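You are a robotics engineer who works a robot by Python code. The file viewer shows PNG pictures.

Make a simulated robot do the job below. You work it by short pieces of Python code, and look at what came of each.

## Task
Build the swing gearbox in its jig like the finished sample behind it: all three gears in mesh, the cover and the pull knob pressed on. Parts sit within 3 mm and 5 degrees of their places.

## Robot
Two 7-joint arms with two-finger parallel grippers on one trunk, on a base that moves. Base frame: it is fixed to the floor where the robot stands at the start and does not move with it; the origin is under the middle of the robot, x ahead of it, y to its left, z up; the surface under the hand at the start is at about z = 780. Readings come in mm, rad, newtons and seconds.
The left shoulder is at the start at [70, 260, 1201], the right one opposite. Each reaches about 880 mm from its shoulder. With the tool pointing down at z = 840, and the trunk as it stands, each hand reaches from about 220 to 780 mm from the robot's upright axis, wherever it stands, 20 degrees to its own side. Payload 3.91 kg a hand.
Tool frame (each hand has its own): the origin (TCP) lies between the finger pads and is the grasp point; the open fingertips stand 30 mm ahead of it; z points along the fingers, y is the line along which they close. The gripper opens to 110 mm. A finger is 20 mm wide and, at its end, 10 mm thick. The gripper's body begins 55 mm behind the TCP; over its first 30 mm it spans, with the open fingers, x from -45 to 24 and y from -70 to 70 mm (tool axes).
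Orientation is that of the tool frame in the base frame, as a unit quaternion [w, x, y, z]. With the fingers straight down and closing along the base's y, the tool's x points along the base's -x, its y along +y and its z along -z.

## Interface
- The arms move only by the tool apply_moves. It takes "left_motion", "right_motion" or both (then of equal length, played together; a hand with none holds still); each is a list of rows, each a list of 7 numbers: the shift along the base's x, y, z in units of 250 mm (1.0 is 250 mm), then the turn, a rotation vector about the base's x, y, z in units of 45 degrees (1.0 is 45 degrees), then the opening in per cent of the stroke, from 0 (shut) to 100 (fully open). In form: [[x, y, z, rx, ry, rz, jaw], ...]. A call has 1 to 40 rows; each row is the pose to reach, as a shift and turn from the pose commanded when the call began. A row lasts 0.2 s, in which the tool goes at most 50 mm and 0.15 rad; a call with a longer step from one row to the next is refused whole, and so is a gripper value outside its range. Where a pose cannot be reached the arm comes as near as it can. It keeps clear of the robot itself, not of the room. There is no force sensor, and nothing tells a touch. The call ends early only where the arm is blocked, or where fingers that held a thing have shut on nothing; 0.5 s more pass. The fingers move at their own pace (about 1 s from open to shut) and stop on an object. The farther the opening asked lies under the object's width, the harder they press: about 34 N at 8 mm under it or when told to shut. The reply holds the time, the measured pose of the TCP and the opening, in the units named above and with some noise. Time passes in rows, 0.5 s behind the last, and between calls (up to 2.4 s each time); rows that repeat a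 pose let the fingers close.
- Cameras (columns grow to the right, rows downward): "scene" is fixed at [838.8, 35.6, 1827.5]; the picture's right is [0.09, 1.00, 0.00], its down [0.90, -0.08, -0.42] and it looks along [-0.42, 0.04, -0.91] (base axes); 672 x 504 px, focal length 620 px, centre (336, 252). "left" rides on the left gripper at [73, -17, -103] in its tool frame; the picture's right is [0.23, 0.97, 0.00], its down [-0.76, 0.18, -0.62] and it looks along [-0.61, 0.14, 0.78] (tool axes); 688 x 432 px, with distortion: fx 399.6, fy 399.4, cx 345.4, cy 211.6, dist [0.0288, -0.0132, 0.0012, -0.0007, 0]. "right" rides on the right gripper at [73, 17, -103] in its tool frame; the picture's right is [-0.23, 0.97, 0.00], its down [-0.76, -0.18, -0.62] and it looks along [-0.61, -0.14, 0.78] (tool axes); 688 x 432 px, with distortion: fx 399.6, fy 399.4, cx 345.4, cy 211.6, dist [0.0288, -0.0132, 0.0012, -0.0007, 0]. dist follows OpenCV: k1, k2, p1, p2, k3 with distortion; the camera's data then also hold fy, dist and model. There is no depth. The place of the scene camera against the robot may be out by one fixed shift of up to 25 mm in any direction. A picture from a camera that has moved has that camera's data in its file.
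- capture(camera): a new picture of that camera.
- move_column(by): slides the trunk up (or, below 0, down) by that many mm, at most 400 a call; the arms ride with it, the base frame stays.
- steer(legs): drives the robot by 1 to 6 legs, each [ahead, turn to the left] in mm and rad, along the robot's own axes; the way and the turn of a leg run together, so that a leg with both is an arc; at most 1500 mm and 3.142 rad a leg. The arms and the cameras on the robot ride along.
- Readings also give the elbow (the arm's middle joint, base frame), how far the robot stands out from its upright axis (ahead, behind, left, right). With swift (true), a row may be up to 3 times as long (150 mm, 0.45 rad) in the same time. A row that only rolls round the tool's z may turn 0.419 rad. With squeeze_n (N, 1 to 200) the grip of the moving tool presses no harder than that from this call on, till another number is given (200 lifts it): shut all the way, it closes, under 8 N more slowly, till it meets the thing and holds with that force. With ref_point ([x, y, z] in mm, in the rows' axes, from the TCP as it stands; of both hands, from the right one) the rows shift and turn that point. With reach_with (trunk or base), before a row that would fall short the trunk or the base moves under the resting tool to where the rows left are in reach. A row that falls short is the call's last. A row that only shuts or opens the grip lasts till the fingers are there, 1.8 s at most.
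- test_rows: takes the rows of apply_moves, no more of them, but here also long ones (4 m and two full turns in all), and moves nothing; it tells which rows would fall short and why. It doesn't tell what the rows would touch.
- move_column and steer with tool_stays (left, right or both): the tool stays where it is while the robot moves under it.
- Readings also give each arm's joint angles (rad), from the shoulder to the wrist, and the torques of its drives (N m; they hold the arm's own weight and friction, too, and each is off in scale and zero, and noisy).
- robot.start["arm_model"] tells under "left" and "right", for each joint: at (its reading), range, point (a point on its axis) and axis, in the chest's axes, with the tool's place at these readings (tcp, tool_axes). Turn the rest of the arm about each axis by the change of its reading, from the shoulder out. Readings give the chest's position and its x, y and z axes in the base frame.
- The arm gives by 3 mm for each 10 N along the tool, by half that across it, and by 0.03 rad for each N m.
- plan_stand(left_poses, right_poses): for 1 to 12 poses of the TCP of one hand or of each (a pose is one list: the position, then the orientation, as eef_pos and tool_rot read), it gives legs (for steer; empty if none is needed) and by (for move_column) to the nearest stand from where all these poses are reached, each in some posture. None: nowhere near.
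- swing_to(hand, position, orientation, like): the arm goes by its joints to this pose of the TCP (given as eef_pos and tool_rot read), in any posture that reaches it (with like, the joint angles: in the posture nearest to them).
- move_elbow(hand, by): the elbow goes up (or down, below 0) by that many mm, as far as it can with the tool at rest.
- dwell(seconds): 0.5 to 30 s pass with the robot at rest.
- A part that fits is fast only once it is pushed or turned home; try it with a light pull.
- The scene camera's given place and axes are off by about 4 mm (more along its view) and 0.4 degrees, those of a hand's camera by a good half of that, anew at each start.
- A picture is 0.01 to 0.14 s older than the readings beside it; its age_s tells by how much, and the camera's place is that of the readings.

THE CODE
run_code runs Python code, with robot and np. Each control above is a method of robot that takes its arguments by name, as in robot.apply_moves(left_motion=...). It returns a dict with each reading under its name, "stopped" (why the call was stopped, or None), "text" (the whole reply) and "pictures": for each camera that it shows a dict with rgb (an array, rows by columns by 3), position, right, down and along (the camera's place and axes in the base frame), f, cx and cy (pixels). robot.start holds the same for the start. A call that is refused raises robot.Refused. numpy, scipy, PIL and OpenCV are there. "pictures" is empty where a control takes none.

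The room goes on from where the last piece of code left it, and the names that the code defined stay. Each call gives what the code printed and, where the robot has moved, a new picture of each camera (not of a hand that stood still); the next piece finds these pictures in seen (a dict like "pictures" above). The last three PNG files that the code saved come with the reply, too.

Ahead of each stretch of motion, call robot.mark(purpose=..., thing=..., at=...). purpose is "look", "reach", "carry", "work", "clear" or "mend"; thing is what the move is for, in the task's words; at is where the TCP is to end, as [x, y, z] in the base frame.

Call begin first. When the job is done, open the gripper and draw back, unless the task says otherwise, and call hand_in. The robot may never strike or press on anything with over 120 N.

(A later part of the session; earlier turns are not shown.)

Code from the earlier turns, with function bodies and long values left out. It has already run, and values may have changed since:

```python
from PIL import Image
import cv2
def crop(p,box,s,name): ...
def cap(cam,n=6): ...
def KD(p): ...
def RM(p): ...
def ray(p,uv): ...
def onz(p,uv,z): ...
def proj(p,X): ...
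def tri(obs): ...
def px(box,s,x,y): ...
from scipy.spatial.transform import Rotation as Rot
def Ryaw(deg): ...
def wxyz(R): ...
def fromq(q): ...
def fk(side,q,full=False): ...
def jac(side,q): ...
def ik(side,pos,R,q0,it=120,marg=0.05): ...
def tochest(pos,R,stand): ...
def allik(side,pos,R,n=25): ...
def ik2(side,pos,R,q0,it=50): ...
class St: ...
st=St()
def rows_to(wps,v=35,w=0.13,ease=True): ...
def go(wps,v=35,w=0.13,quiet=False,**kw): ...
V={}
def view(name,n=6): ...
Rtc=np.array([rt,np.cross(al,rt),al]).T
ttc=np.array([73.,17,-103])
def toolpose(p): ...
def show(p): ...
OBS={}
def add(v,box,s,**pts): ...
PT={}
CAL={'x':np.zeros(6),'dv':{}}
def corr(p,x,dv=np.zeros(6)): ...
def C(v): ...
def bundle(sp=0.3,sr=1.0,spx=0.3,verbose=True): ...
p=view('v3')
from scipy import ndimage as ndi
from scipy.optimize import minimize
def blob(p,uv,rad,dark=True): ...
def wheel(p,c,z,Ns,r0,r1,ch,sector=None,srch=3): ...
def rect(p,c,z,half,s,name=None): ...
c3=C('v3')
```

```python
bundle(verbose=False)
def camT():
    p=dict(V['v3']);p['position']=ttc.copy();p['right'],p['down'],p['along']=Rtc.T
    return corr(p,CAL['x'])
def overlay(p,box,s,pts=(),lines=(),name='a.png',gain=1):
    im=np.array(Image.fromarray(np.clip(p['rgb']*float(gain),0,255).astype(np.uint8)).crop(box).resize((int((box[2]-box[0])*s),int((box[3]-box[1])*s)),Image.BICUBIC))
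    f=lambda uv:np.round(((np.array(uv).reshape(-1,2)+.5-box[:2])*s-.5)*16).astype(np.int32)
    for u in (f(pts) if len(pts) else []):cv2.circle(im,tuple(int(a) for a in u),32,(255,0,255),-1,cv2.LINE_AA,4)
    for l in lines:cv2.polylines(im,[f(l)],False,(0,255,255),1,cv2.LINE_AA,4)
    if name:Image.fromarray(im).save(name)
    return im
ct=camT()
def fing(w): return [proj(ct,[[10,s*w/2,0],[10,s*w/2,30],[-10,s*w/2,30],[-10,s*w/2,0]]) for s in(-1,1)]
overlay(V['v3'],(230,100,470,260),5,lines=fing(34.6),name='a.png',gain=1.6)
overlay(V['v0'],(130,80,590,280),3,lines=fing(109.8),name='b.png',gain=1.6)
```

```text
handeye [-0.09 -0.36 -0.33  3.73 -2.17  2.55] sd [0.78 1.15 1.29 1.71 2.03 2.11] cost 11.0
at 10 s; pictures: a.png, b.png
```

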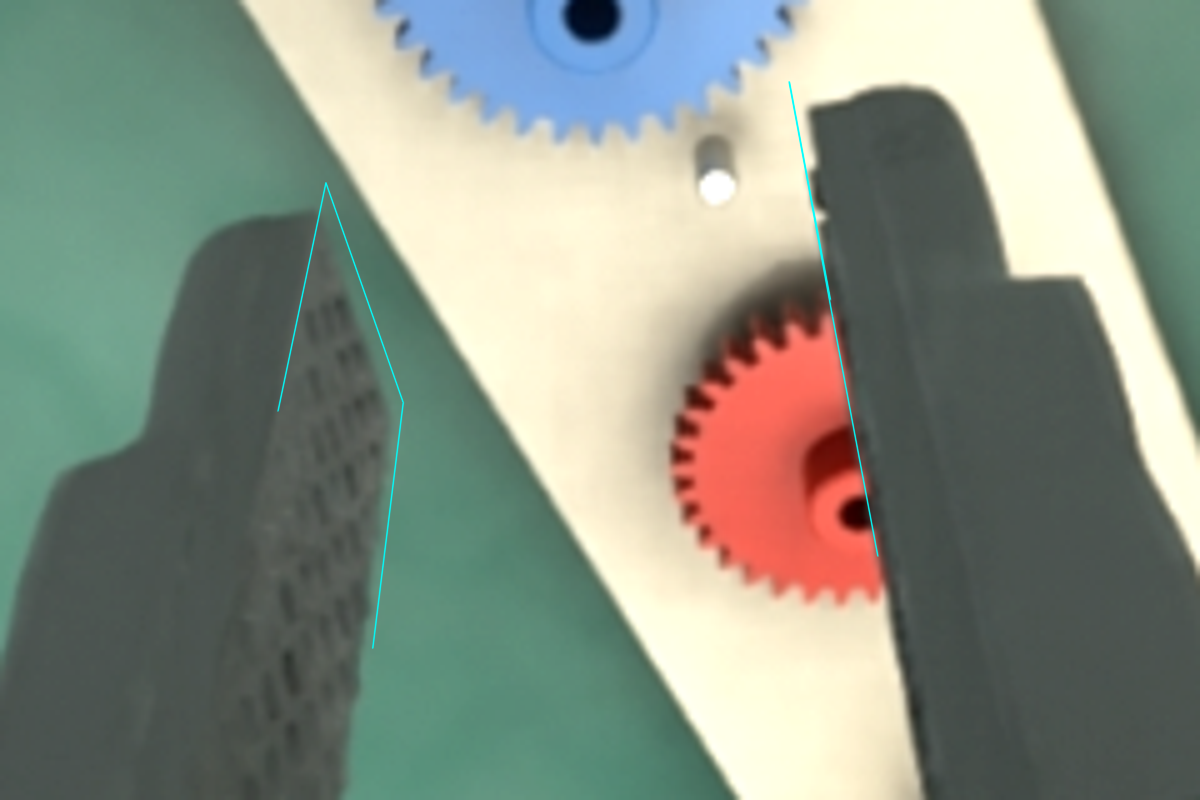

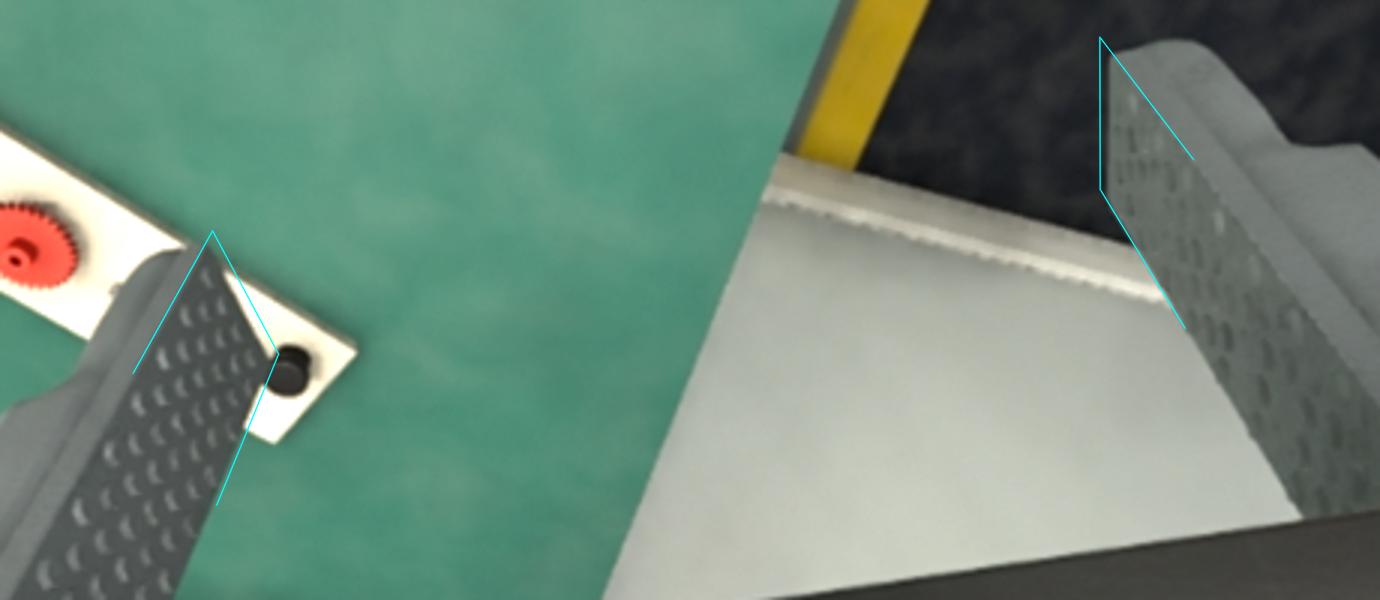

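```python
def actual(v): return toolpose(corr(V[v],np.zeros(6),CAL['dv'].get(v,np.zeros(6))))
def rebase(v,g=1.):
    t,R=actual(v);st.p=st.p+g*(t-st.p);st.R=Rot.from_rotvec(g*(R*st.R.inv()).as_rotvec())*st.R
rebase('v3',0.7)
r=go([([PT['blue'][0],PT['blue'][1],829],-110,22)],v=20);p=view('v4');show(p)
crop(p,(230,0,490,260),4,'a.png')
```

```text
stop: None t 11.1 cmd [709.76 380.88 829.  ] err [ 1.24  2.52 -2.  ] rot mrad [ 3.44 -4.92  3.65] w 23.8 q [ 1.58  0.33 -2.1   1.06 -1.1   0.25 -1.18] tau [26.88 -1.93  6.1  -2.94  0.17  0.19  0.09] chest 1201.0
cam-derived tcp [710.1  382.57 828.29] err [ 0.34  1.69 -0.71] rot [ 3.19 -5.15  1.84]
at 11 s; pictures: scene, right, a.png
```

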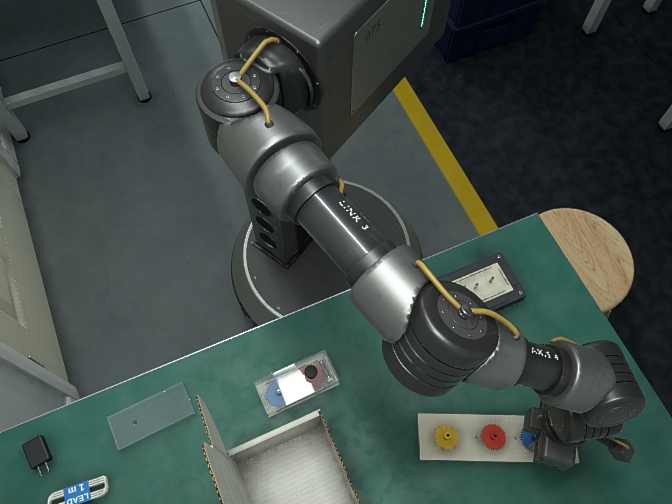

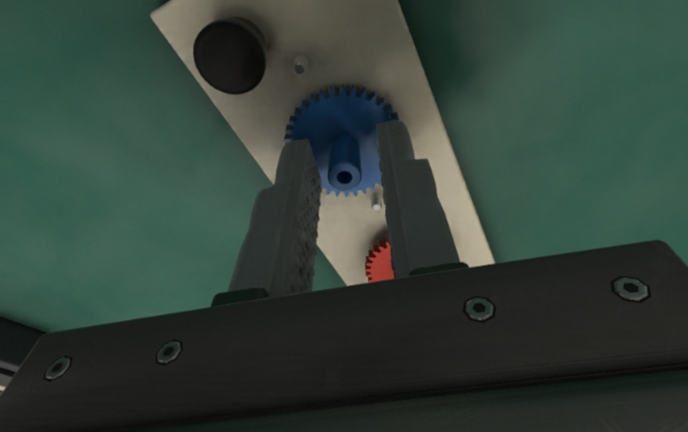

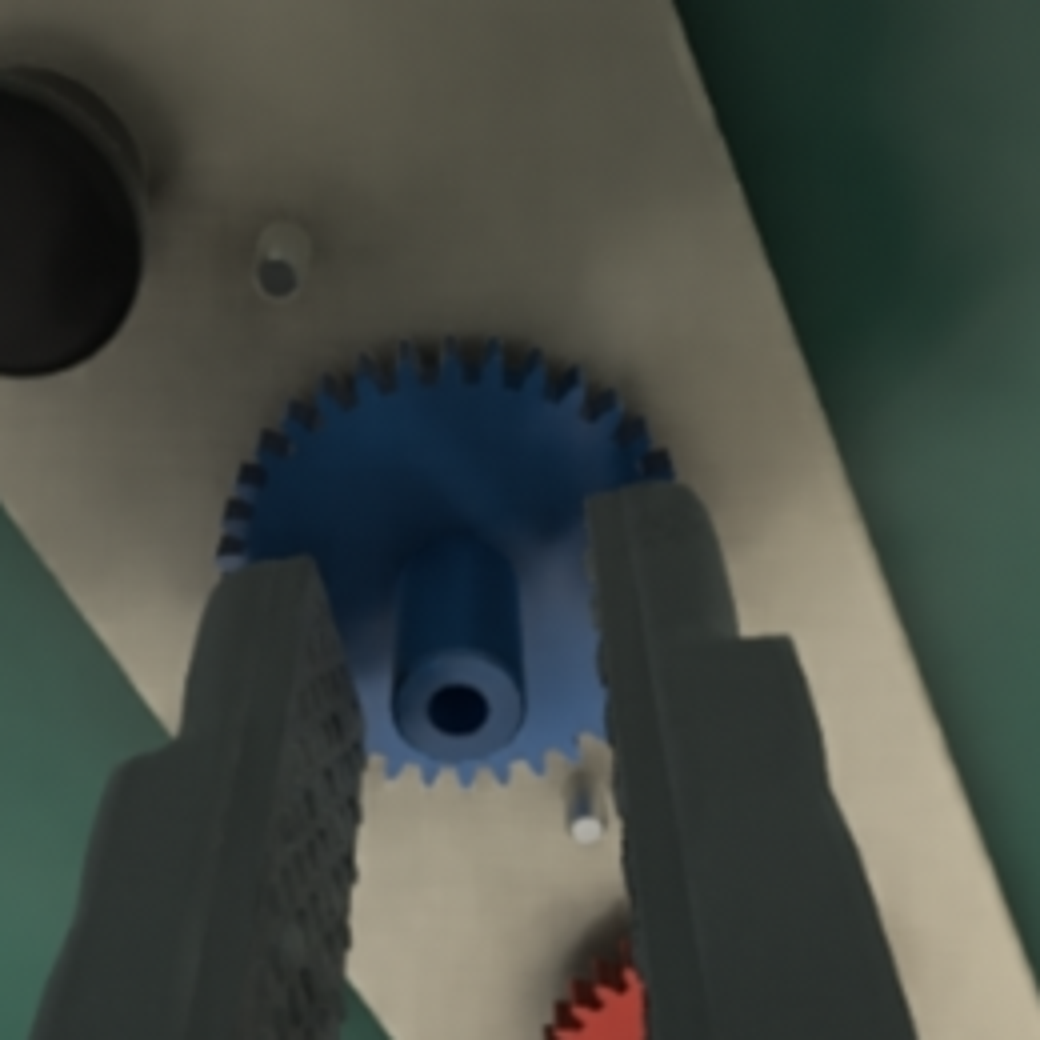

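```python
add('v4',(230,0),4,blue=(458,709),pin2=(586,828),pin3=(277,278))
OBS['v4','blue']=blob(V['v4'],OBS['v4','blue'],11)[0]
OBS['v4','tC']=np.array([149.3,13.3])
bundle()
def intool(v,X): t,R=actual(v);return R.inv().apply(np.array(X)-t)
print(intool('v4',PT['blue']),intool('v4',PT['blueW']))
crop(V['v4'],(135,0,325,110),6,'b.png')
r=go([(None,None,0)]);p=view('v5');show(p)
overlay(p,(260,60,440,230),6,gain=1.6)
print(blob(p,OBS['v4','blue'],11),OBS['v4','blue'])
```

```text
handeye [ 0.04 -0.57 -0.49  3.59 -1.53  0.89] sd [0.73 1.14 1.29 1.61 1.91 1.92] cost 20.3
v0 [-0.06  0.01 -0.06 -0.02  0.46  0.09] rms 0.12 []
v1 [ 0.03 -0.08  0.07 -0.28 -0.04 -0.02] rms 0.22 [('pin2', [0.0, 0.8])]
v2 [ 0.01 -0.02  0.06 -0.25 -0.23 -0.37] rms 0.11 []
v3 [-0.61  0.5  -0.25  1.28  0.91 -0.11] rms 0.24 []
v4 [ 0.67 -0.34  0.17 -0.53 -0.63  0.23] rms 0.19 []
blue [709.58 381.53 814.92] [0.57 0.59 1.67] 4
blueW [709.66 381.63 794.16] [0.58 0.6  1.73] 2
pin1 [698.76 286.89 795.18] [0.63 0.71 1.84] 2
pin2 [706.24 351.57 796.47] [0.55 0.59 1.69] 4
pin3 [713.99 415.86 796.01] [0.6  0.61 1.72] 3
red [701.63 313.49 809.43] [0.63 0.61 1.76] 3
redW [701.71 313.28 799.85] [0.63 0.68 1.85] 2
sB [437.08 358.94 834.81] [0.52 0.53 1.75] 2
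sR [455.66 301.67 852.79] [0.47 0.57 1.72] 2
sY [446.74 329.01 834.59] [0.49 0.55 1.75] 2
tA [651.52 197.25 786.97] [1.   1.01 2.2 ] 2
tB [724.74 188.43 787.89] [0.74 0.89 1.82] 2
tC [681.64 454.88 787.71] [0.59 0.6  1.69] 3
tD [752.66 446.03 791.2 ] [2.86 0.72 3.57] 2
yel [694.42 235.72 814.8 ] [0.64 0.75 1.77] 2
yelW [694.36 235.87 799.79] [0.64 0.75 1.79] 2
[-1.09 -1.04 13.55] [-1.06 -1.09 34.31]
stop: None t 11.9 cmd [709.76 380.88 829.  ] err [ 1.34  2.22 -1.8 ] rot mrad [ 5.57 -0.98 -3.56] w 10.8 q [ 1.58  0.33 -2.1   1.05 -1.1   0.26 -1.18] tau [27.47 -1.63  5.92 -3.09  0.1   0.23  0.05] chest 1201.0
cam-derived tcp [711.4  382.09 828.24] err [ 1.64  1.21 -0.76] rot [ 4.81 -1.54 -1.83]
(array([347.18, 176.53]), np.float64(6.534864522728635)) [343.79 176.87]
at 12 s; pictures: scene, right, b.png, a.png
```

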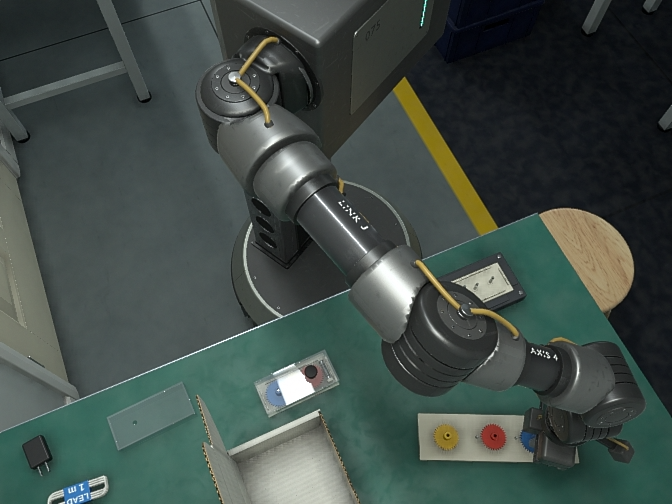

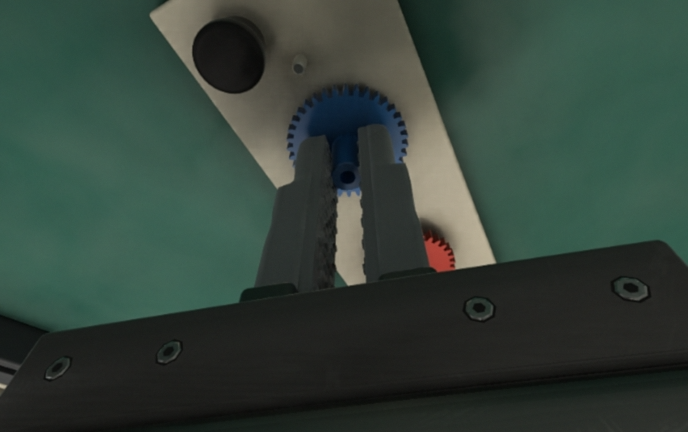

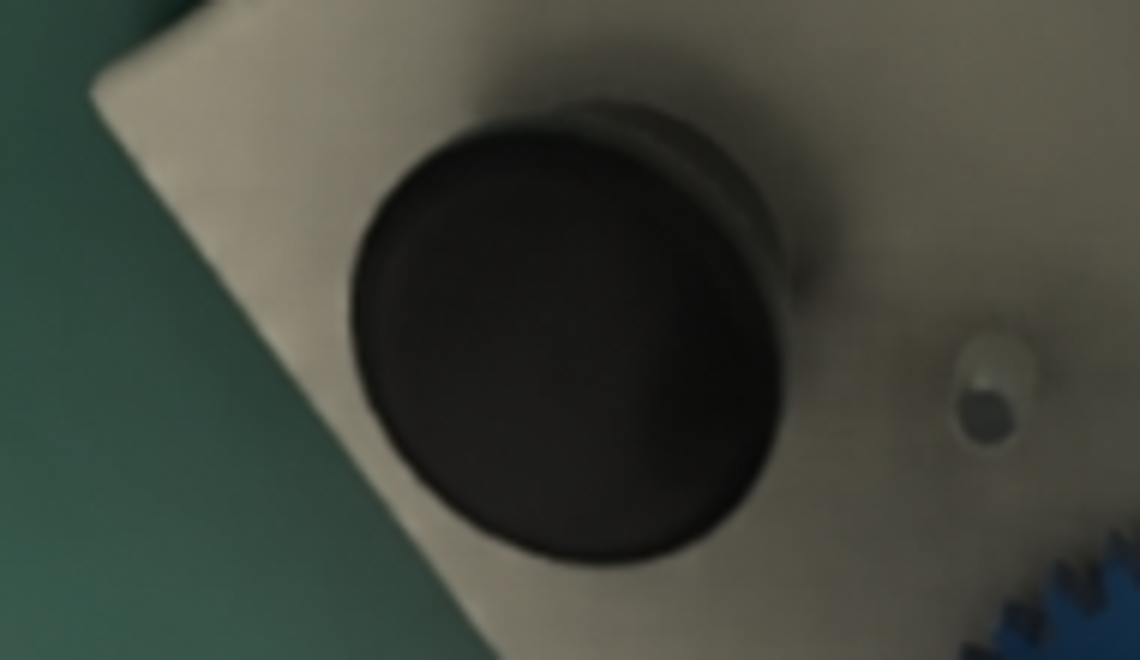

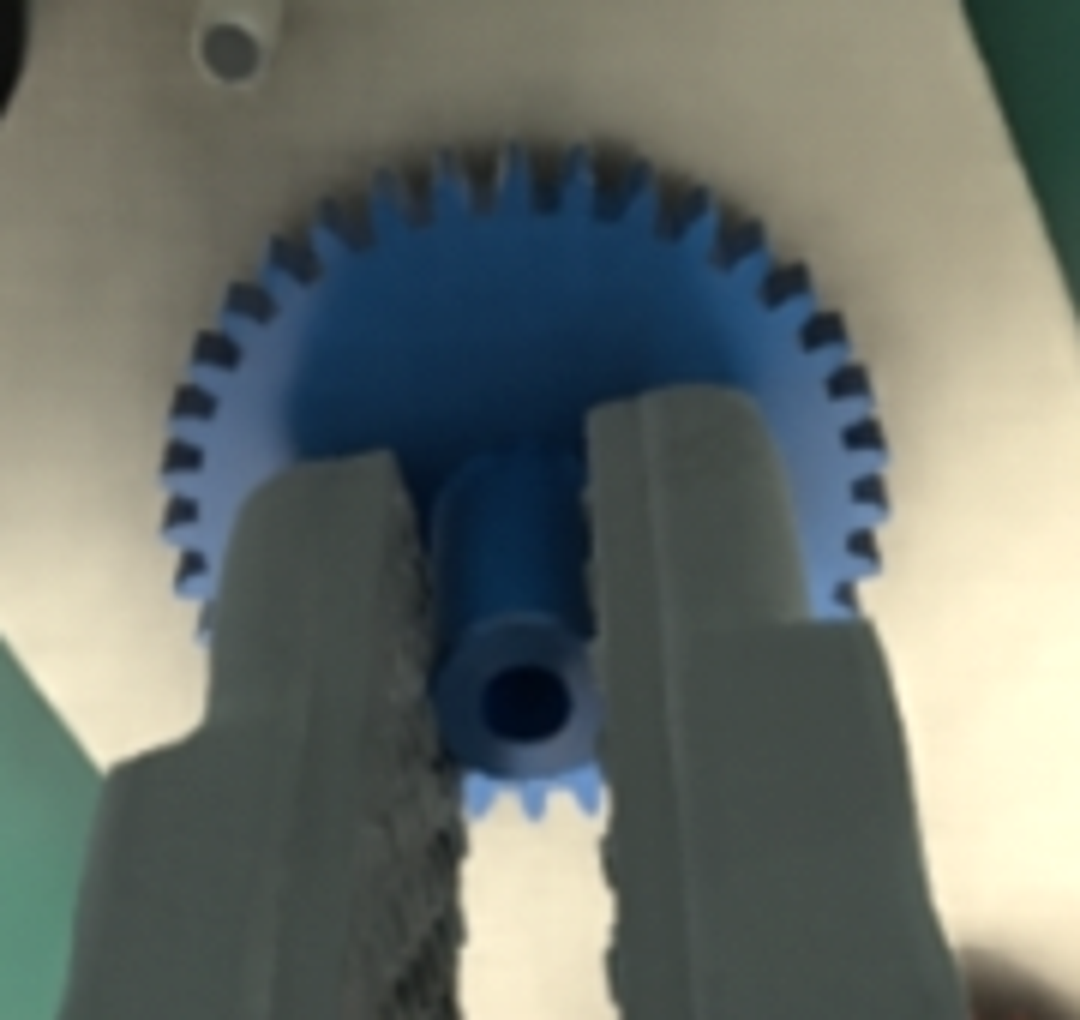

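```python
robot.mark(purpose='carry',thing='blue gear',at=[437,359,848])
r=go([([707,381,865],-112,0),([660,377,900],-140,0),([525,366,908],-205,0)]);p=view('v6');show(p)
crop(p,(100,40,600,320),2.6,'a.png')
print(blob(p,(347,176.5),11))
```

```text
stop: None t 15.5 cmd [525. 366. 908.] err [-0.3  2.7 -2.6] rot mrad [ 0.    0.   -3.17] w 10.4 q [ 1.76  0.31 -1.99  1.8  -1.18  0.1   1.17] tau [22.88 -1.94  7.6  -2.39  0.1   0.28  0.02] chest 1200.3
cam-derived tcp [526.02 365.7  906.3 ] err [ 1.02 -0.3  -1.7 ] rot [ 0.35 -0.32 -3.55]
(array([347.05, 176.18]), np.float64(6.495780054198518))
at 16 s; pictures: scene, right, a.png
```

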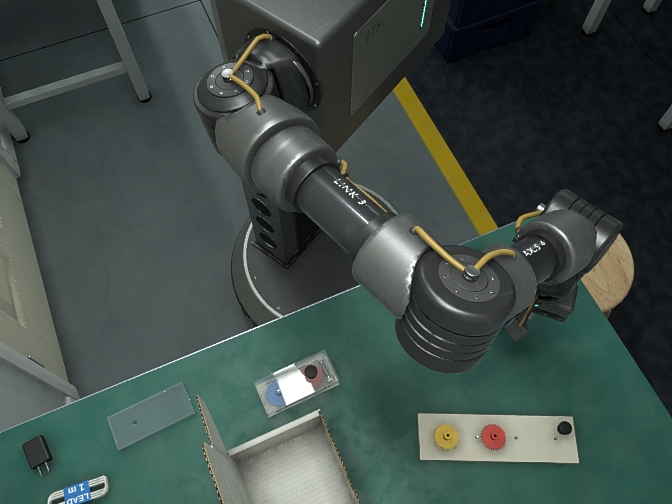

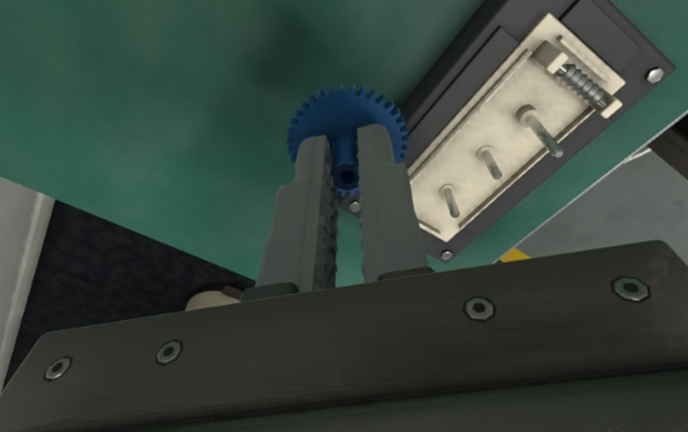

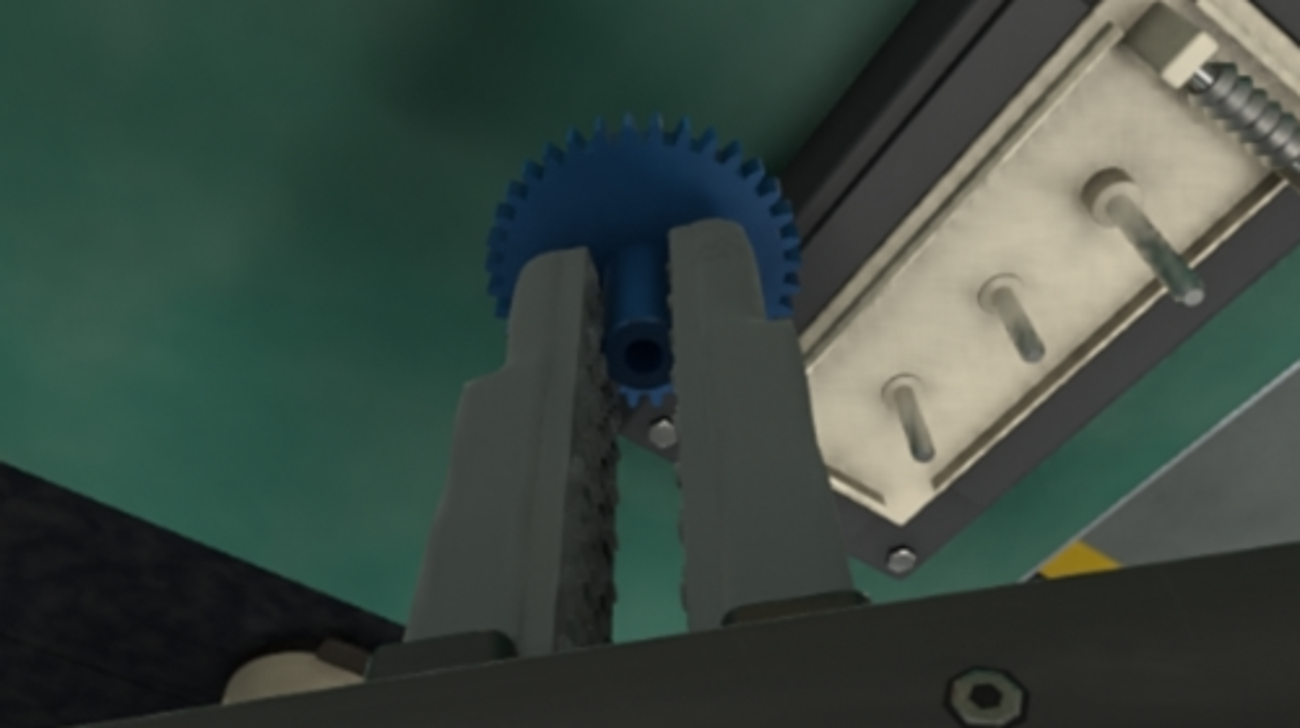

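```python
crop(V['v6'],(335,125,535,275),6,'a.png')
crop(V['v6'],(488,0,688,170),6,'b.png')
r=go([([475,362,900],-238,0)]);p=view('v7');show(p)
crop(p,(370,0,620,260),4,'c.png')
```

```text
stop: None t 17.0 cmd [475. 362. 900.] err [-0.1  2.4 -1.2] rot mrad [ 3.31 -6.41 -5.4 ] w 10.4 q [ 1.74  0.24 -1.96  1.9  -1.19  0.04  1.92] tau [22.1  -1.51  7.72 -1.99  0.09  0.38  0.03] chest 1200.8
cam-derived tcp [474.   362.17 899.45] err [-1.    0.17 -0.55] rot [ 0.65 -3.92 -3.72]
at 17 s; pictures: scene, right, a.png, b.png, c.png
```

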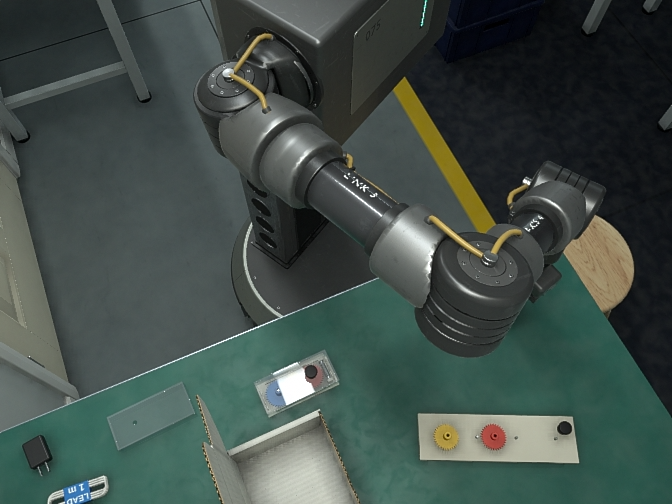

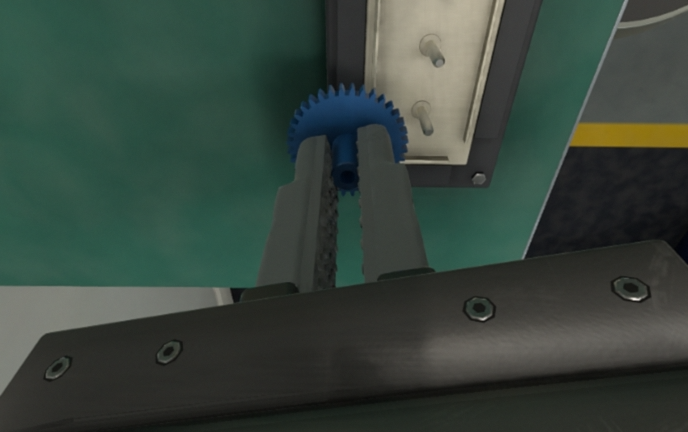

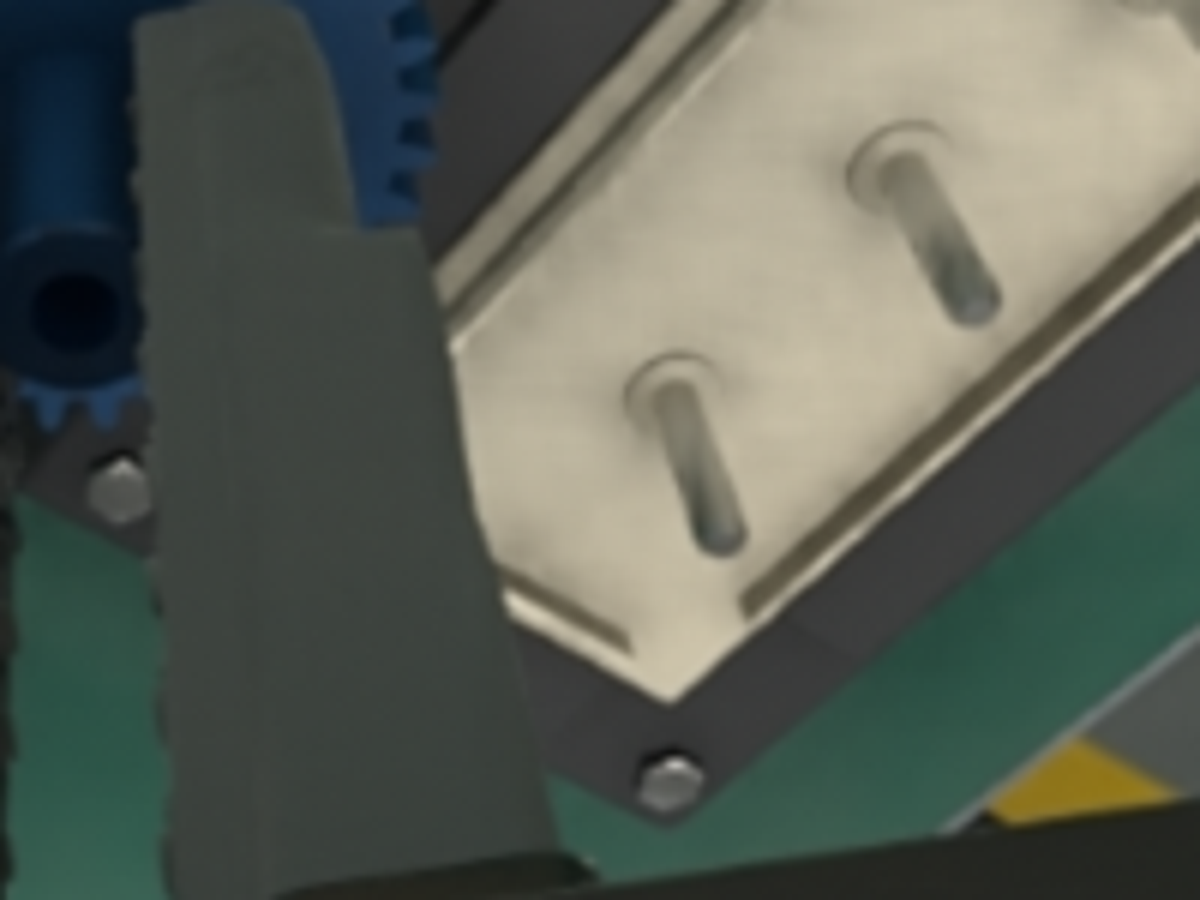

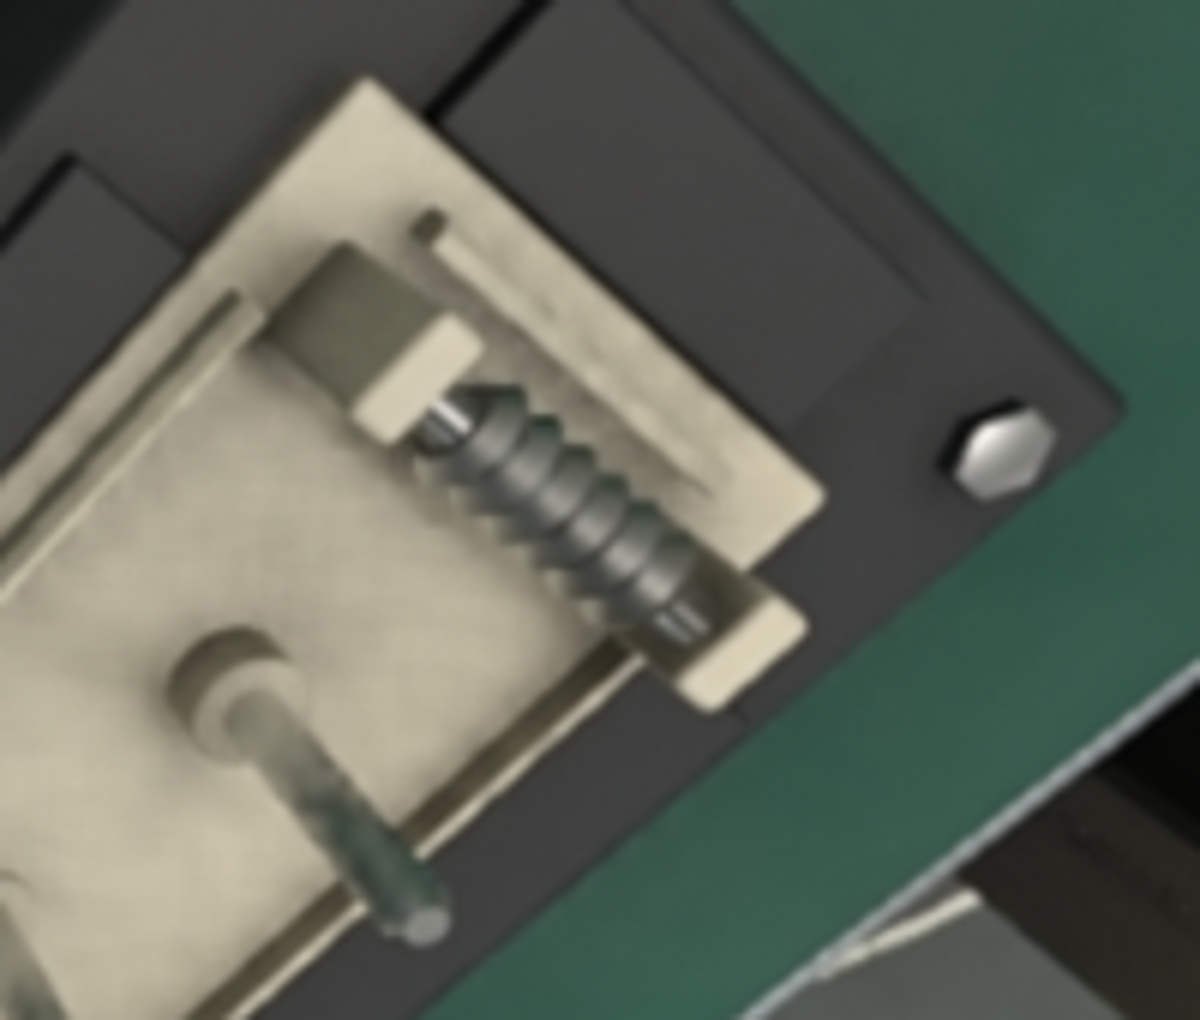

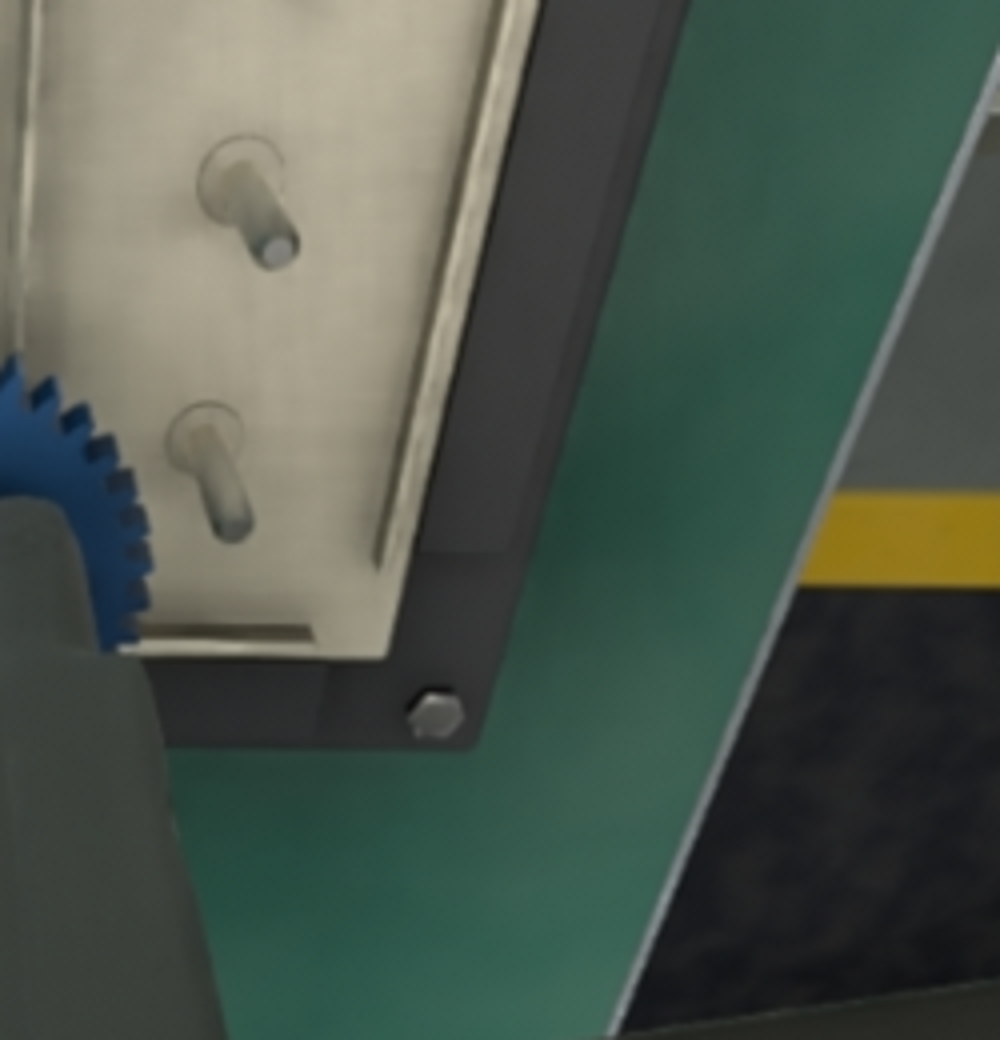

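```python
add('v6',(335,125),6,sB=(722,542),sY=(976,310),scr2=(671,784),scr3=(121,492),h2=(669,705),bB=(676,402),bY=(905,173))
add('v6',(488,0),6,sR=(425,925),scr1=(1004,453),h1=(828,496),h4=(366,74),bR=(250,710),p4=(419,380),p1=(743,652))
add('v7',(370,0),4,sB=(233,528),sY=(277,251),h2=(386,659),scr2=(436,715),bB=(205,439),bY=(242,181))
add('v1',(165,0),6,p1=(228,847),p4=(523,910),h4=(611,930),bB=(459,162),bY=(438,423),bR=(415,655))
add('v2',(45,80),5,bB=(508,565),bY=(688,688),bR=(835,811))
add('v4',(135,0),6,tC=(90,96))
bundle(sp=.6,sr=2.5)
```

```text
handeye [-0.13 -0.86 -0.68  3.   -2.06 -1.55] sd [0.53 1.1  1.29 1.73 1.95 2.26] cost 35.5
v0 [-0.22  0.05 -0.2   0.06  2.96  0.65] rms 0.12 []
v1 [-0.03  0.09  0.04 -0.74  0.59 -0.02] rms 0.24 [('pin2', [0.0, 0.9])]
v2 [ 0.02 -0.1   0.01 -0.85 -0.26 -1.84] rms 0.18 []
v3 [-0.56  0.25 -0.58  1.92  1.53  0.96] rms 0.16 []
v4 [ 0.7  -0.32  0.24 -0.31 -1.47 -0.44] rms 0.14 []
v6 [-0.26  0.37  0.69  1.31 -0.02  0.92] rms 0.26 [('bB', [-0.2, -0.8])]
v7 [ 0.41 -0.34 -0.16  0.02 -1.08 -0.33] rms 0.16 []
bB [436.32 358.97 810.57] [0.57 0.53 1.93] 4
bR [455.14 301.54 815.67] [0.59 0.63 1.95] 3
bY [445.84 329.08 810.38] [0.56 0.56 1.94] 4
blue [709.28 381.52 814.04] [0.64 0.62 1.8 ] 4
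blueW [709.28 381.64 793.1 ] [0.66 0.64 1.88] 2
h2 [398.23 380.81 809.36] [0.75 0.6  1.94] 3
h4 [495.08 273.62 809.27] [0.56 0.69 2.02] 2
p1 [444.94 270.61 829.43] [0.66 0.75 1.93] 2
p4 [481.59 282.75 829.45] [0.55 0.66 1.93] 2
pin1 [698.35 286.81 794.6 ] [0.76 0.8  1.95] 2
pin2 [705.94 351.45 795.54] [0.66 0.67 1.85] 4
pin3 [713.56 416.02 794.79] [0.65 0.61 1.86] 3
red [701.27 313.4  808.73] [0.73 0.7  1.88] 3
redW [701.34 313.2  799.17] [0.74 0.76 1.95] 2
sB [436.53 358.92 834.69] [0.56 0.52 1.86] 4
sR [455.04 301.49 852.7 ] [0.57 0.61 1.85] 3
sY [446.16 329.09 834.72] [0.54 0.55 1.88] 4
scr1 [433.23 242.74 808.19] [0.76 0.91 2.03] 2
scr2 [386.22 387.26 808.73] [0.79 0.62 1.95] 3
scr3 [460.37 411.46 808.8 ] [0.58 0.49 1.92] 2
tA [650.97 197.2  786.96] [1.15 1.12 2.31] 2
tB [724.29 188.48 787.61] [0.98 1.01 1.97] 2
tC [680.72 454.9  787.09] [0.6  0.61 1.84] 3
tD [752.25 446.19 789.97] [2.96 0.76 3.68] 2
yel [694.02 235.69 814.42] [0.82 0.85 1.88] 2
yelW [693.93 235.83 799.4 ] [0.82 0.86 1.92] 2
at 17 s; pictures: none, as the robot has not moved
```

```python
ct=camT();a=intool('v4',PT['blue']);b=intool('v4',PT['blueW']);print(a,b)
def inhand(v): q=dict(camT());q['rgb']=V[v]['rgb'];return q
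for v in('v5','v6','v7'):
    q=inhand(v);top=onz(q,blob(q,(347,176.5),11)[0],a[2])
    w=wheel(q,(-1,0),b[2],[36],21.6,23.,[-1,0,1],sector=(-90,105),srch=1);print(v,top,w)
def circ(c,r,z,n=90): th=np.linspace(0,2*np.pi,n);return np.stack([c[0]+r*np.cos(th),c[1]+r*np.sin(th),np.full(n,z)],1)
def gearline(c,z,N,ph,m=1.25):
    o=[];rp=N*m/2
    for k in range(N+1):
        t=np.radians(ph)+2*np.pi*k/N
        for r_,hw in((rp-1.25*m,1.35),(rp+m,.4),(rp+m,-.4),(rp-1.25*m,-1.35)):o.append([c[0]+r_*np.cos(t-hw/r_),c[1]+r_*np.sin(t-hw/r_),z])
    return np.array(o)
overlay(q,(275,70,425,205),8,lines=[proj(q,gearline(top,b[2],36,w['phase'])),proj(q,circ(top,6,a[2]))],gain=1.8)
```

```text
[-1.3  -1.39 14.43] [-1.3  -1.54 35.38]
v5 [-1.3  -0.2  14.43] {'N': 36, 'xy': array([-1.26, -0.22]), 'uv': array([347.05, 146.9 ]), 'amp': np.float64(5.8), 'phase': np.float64(1.16)}
v6 [-1.15 -0.21 14.43] {'N': 36, 'xy': array([-0.35, -0.42]), 'uv': array([346.03, 144.99]), 'amp': np.float64(3.3), 'phase': np.float64(8.51)}
v7 [-0.97 -0.   14.43] {'N': 36, 'xy': array([-0.87, -0.31]), 'uv': array([346.62, 146.1 ]), 'amp': np.float64(6.1), 'phase': np.float64(7.64)}
at 17 s; pictures: a.png
```

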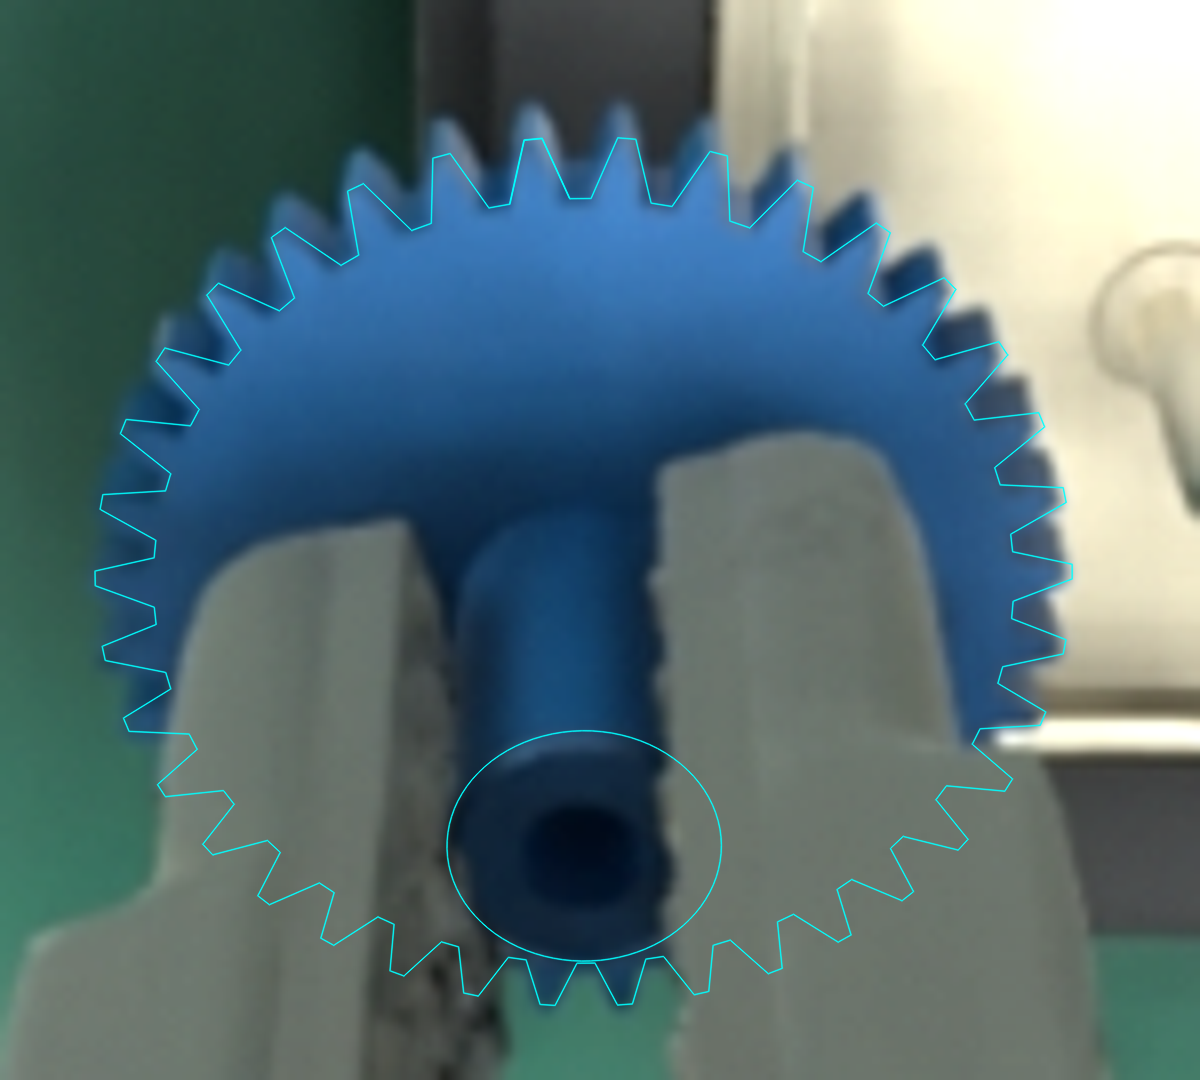

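```python
def tcp_for(X,off,yaw,z):
    R=yaw if isinstance(yaw,Rot) else Ryaw(yaw);t=np.array(X)-R.apply(off);t[2]=z;return t
offB=np.array([-0.95,-0.22,40.4])
r=go([(tcp_for(PT['sB'],offB,-240,888)+[4,0,0],-240,0),(tcp_for(PT['sB'],offB,-240,880),-240,0)],v=15);p=view('v8');show(p)
ks=['sY','bY','h2','scr2','scr3','sR']
overlay(p,(215,0,475,240),5,pts=proj(C('v8'),[PT[k] for k in ks]))
```

```text
stop: None t 18.2 cmd [436.81 357.99 880.  ] err [ 0.39  1.71 -0.8 ] rot mrad [ 0.73 -2.73 -0.03] w 10.4 q [ 1.69  0.17 -1.95  1.94 -1.19 -0.02  2.05] tau [22.3  -1.42  7.61 -1.22  0.12  0.34 -0.01] chest 1200.6
cam-derived tcp [437.8  358.4  879.23] err [ 0.99  0.41 -0.77] rot [ 1.54 -3.84 -1.2 ]
at 18 s; pictures: scene, right, a.png
```

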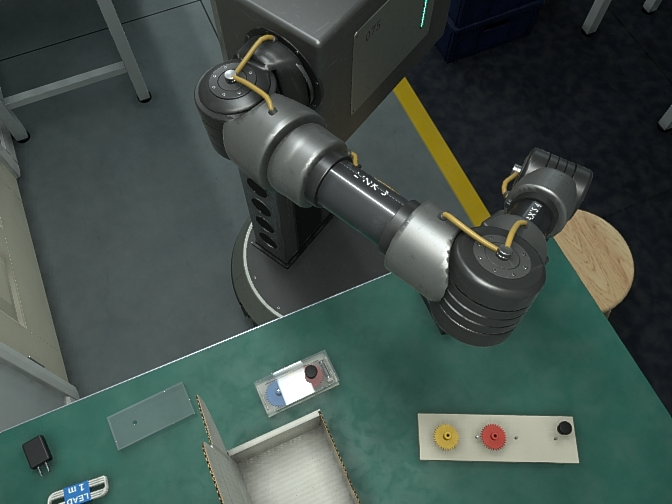

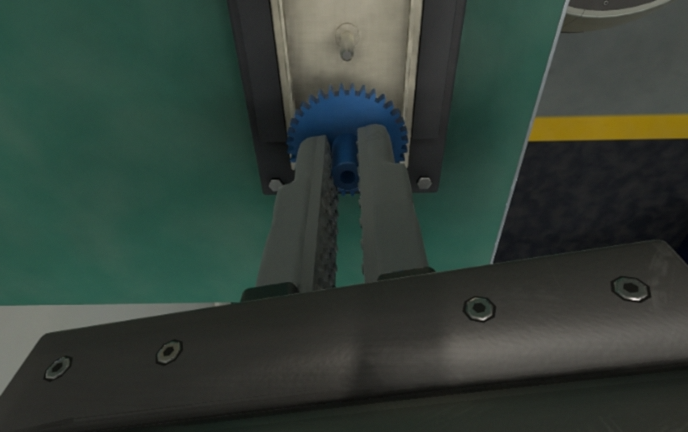

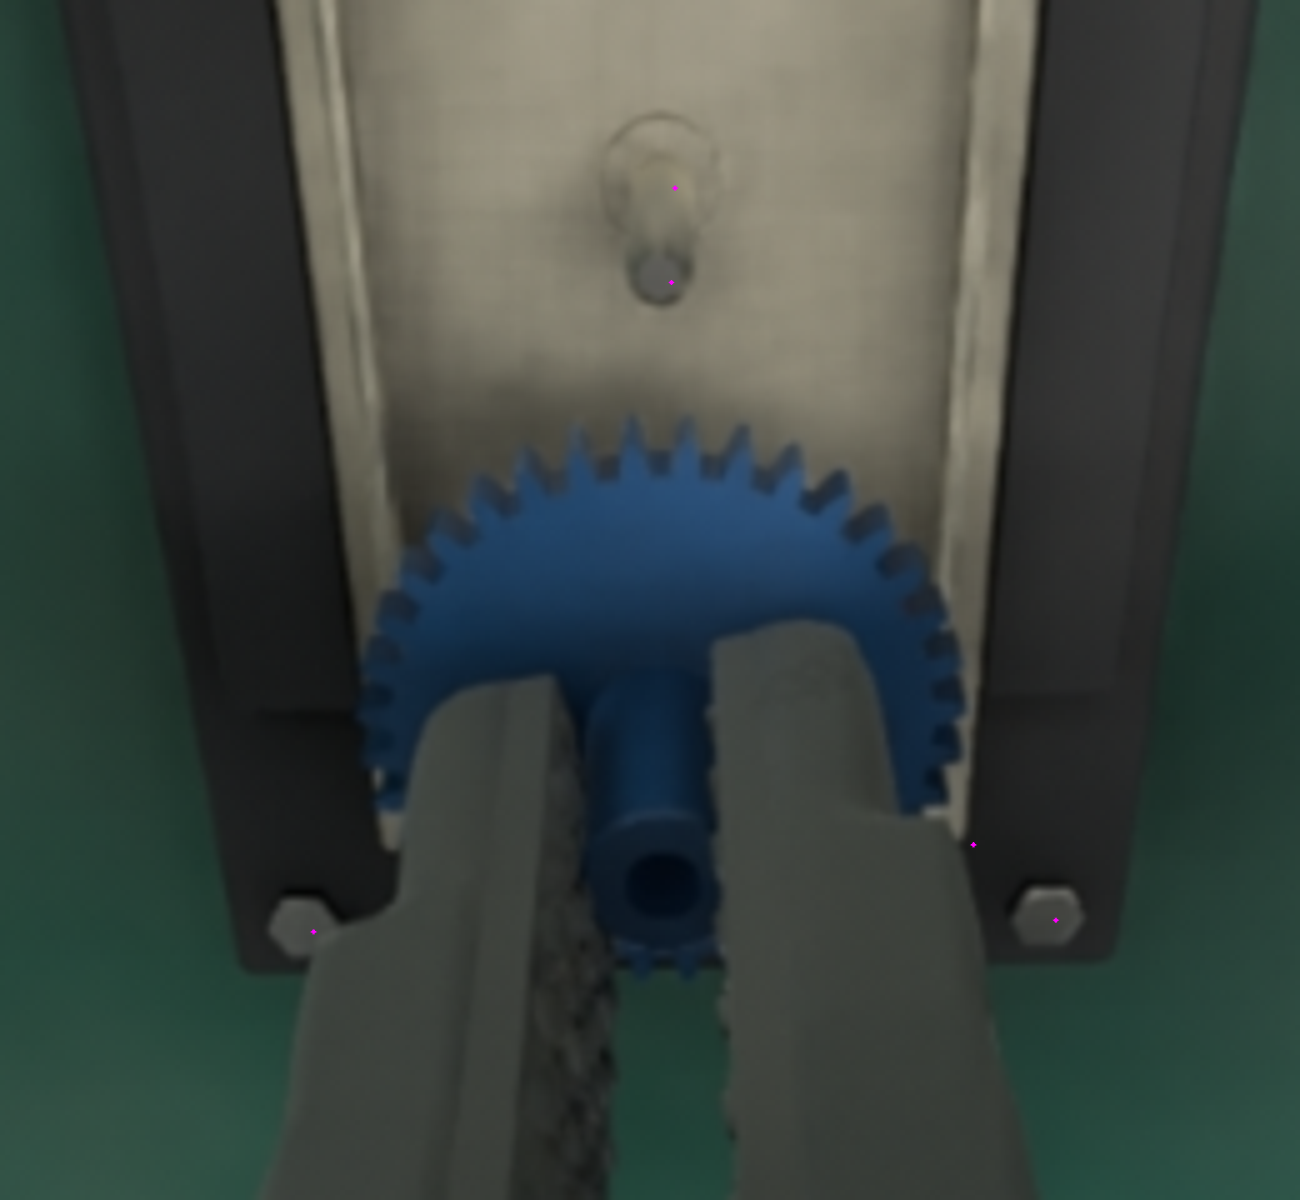

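```python
add('v8',(215,0),5,sY=(660,277),bY=(661,181),scr2=(1048,917),scr3=(304,927),h2=(965,840),h3=(383,850))
bundle(sp=.6,sr=2.5,verbose=False)
print(CAL['dv']['v8'],actual('v8')[0]-st.p,(actual('v8')[1]*st.R.inv()).as_rotvec()*1000)
print('shaft in tool',intool('v8',PT['sB']),intool('v8',PT['bB']))
a=intool('v4',PT['blue']);b=intool('v4',PT['blueW'])
q=inhand('v8');top=onz(q,blob(q,(347,176.5),11)[0],a[2]);w=wheel(q,(-1,0),b[2],[36],21.6,23.,[-1,0,1],sector=(-90,105),srch=1);print(top,w)
```

```text
handeye [-0.02 -0.79 -0.63  2.47 -2.04 -1.51] sd [0.51 1.08 1.27 1.63 1.92 2.2 ] cost 37.5
[-0.4   0.09 -0.12  0.62  1.34  0.43] [ 0.42  0.56 -0.81] [ 2.16 -2.49 -0.77]
shaft in tool [-0.48  0.36 44.12] [-0.6   0.58 68.18]
[-1.33 -0.16 14.26] {'N': 36, 'xy': array([-1.11, -0.12]), 'uv': array([346.91, 146.38]), 'amp': np.float64(8.0), 'phase': np.float64(7.63)}
at 18 s; pictures: none, as the robot has not moved
```

```python
d=st.R.apply([0.7,0.5,0])
r=go([(st.p+d+[0,0,-2],None,0),(st.p+d+[0,0,-7],None,0)],v=2.5);p=view('v9');show(p)
overlay(p,(245,0,455,210),5,pts=proj(C('v9'),[PT[k] for k in ks]))
q=inhand('v9');top=onz(q,blob(q,(347,176.5),11)[0],a[2]);w=wheel(q,(-1,0),b[2],[36],21.6,23.,[-1,0,1],sector=(-90,105),srch=1);print(top,w)
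```

```text
stop: None t 19.0 cmd [436.73 357.13 873.  ] err [ 0.37  2.37 -2.2 ] rot mrad [ 2.46 -3.73 -0.03] w 10.4 q [ 1.67  0.17 -1.96  1.94 -1.19 -0.04  2.05] tau [21.81 -2.34  7.33 -1.27  0.11  0.19  0.04] chest 1200.5
cam-derived tcp [436.77 357.99 872.12] err [ 0.05  0.85 -0.88] rot [ 1.63 -4.46  0.11]
[-1.36 -0.1  14.26] {'N': 36, 'xy': array([-1.15, -0.14]), 'uv': array([346.89, 146.48]), 'amp': np.float64(8.3), 'phase': np.float64(7.67)}
at 19 s; pictures: scene, right, a.png
```

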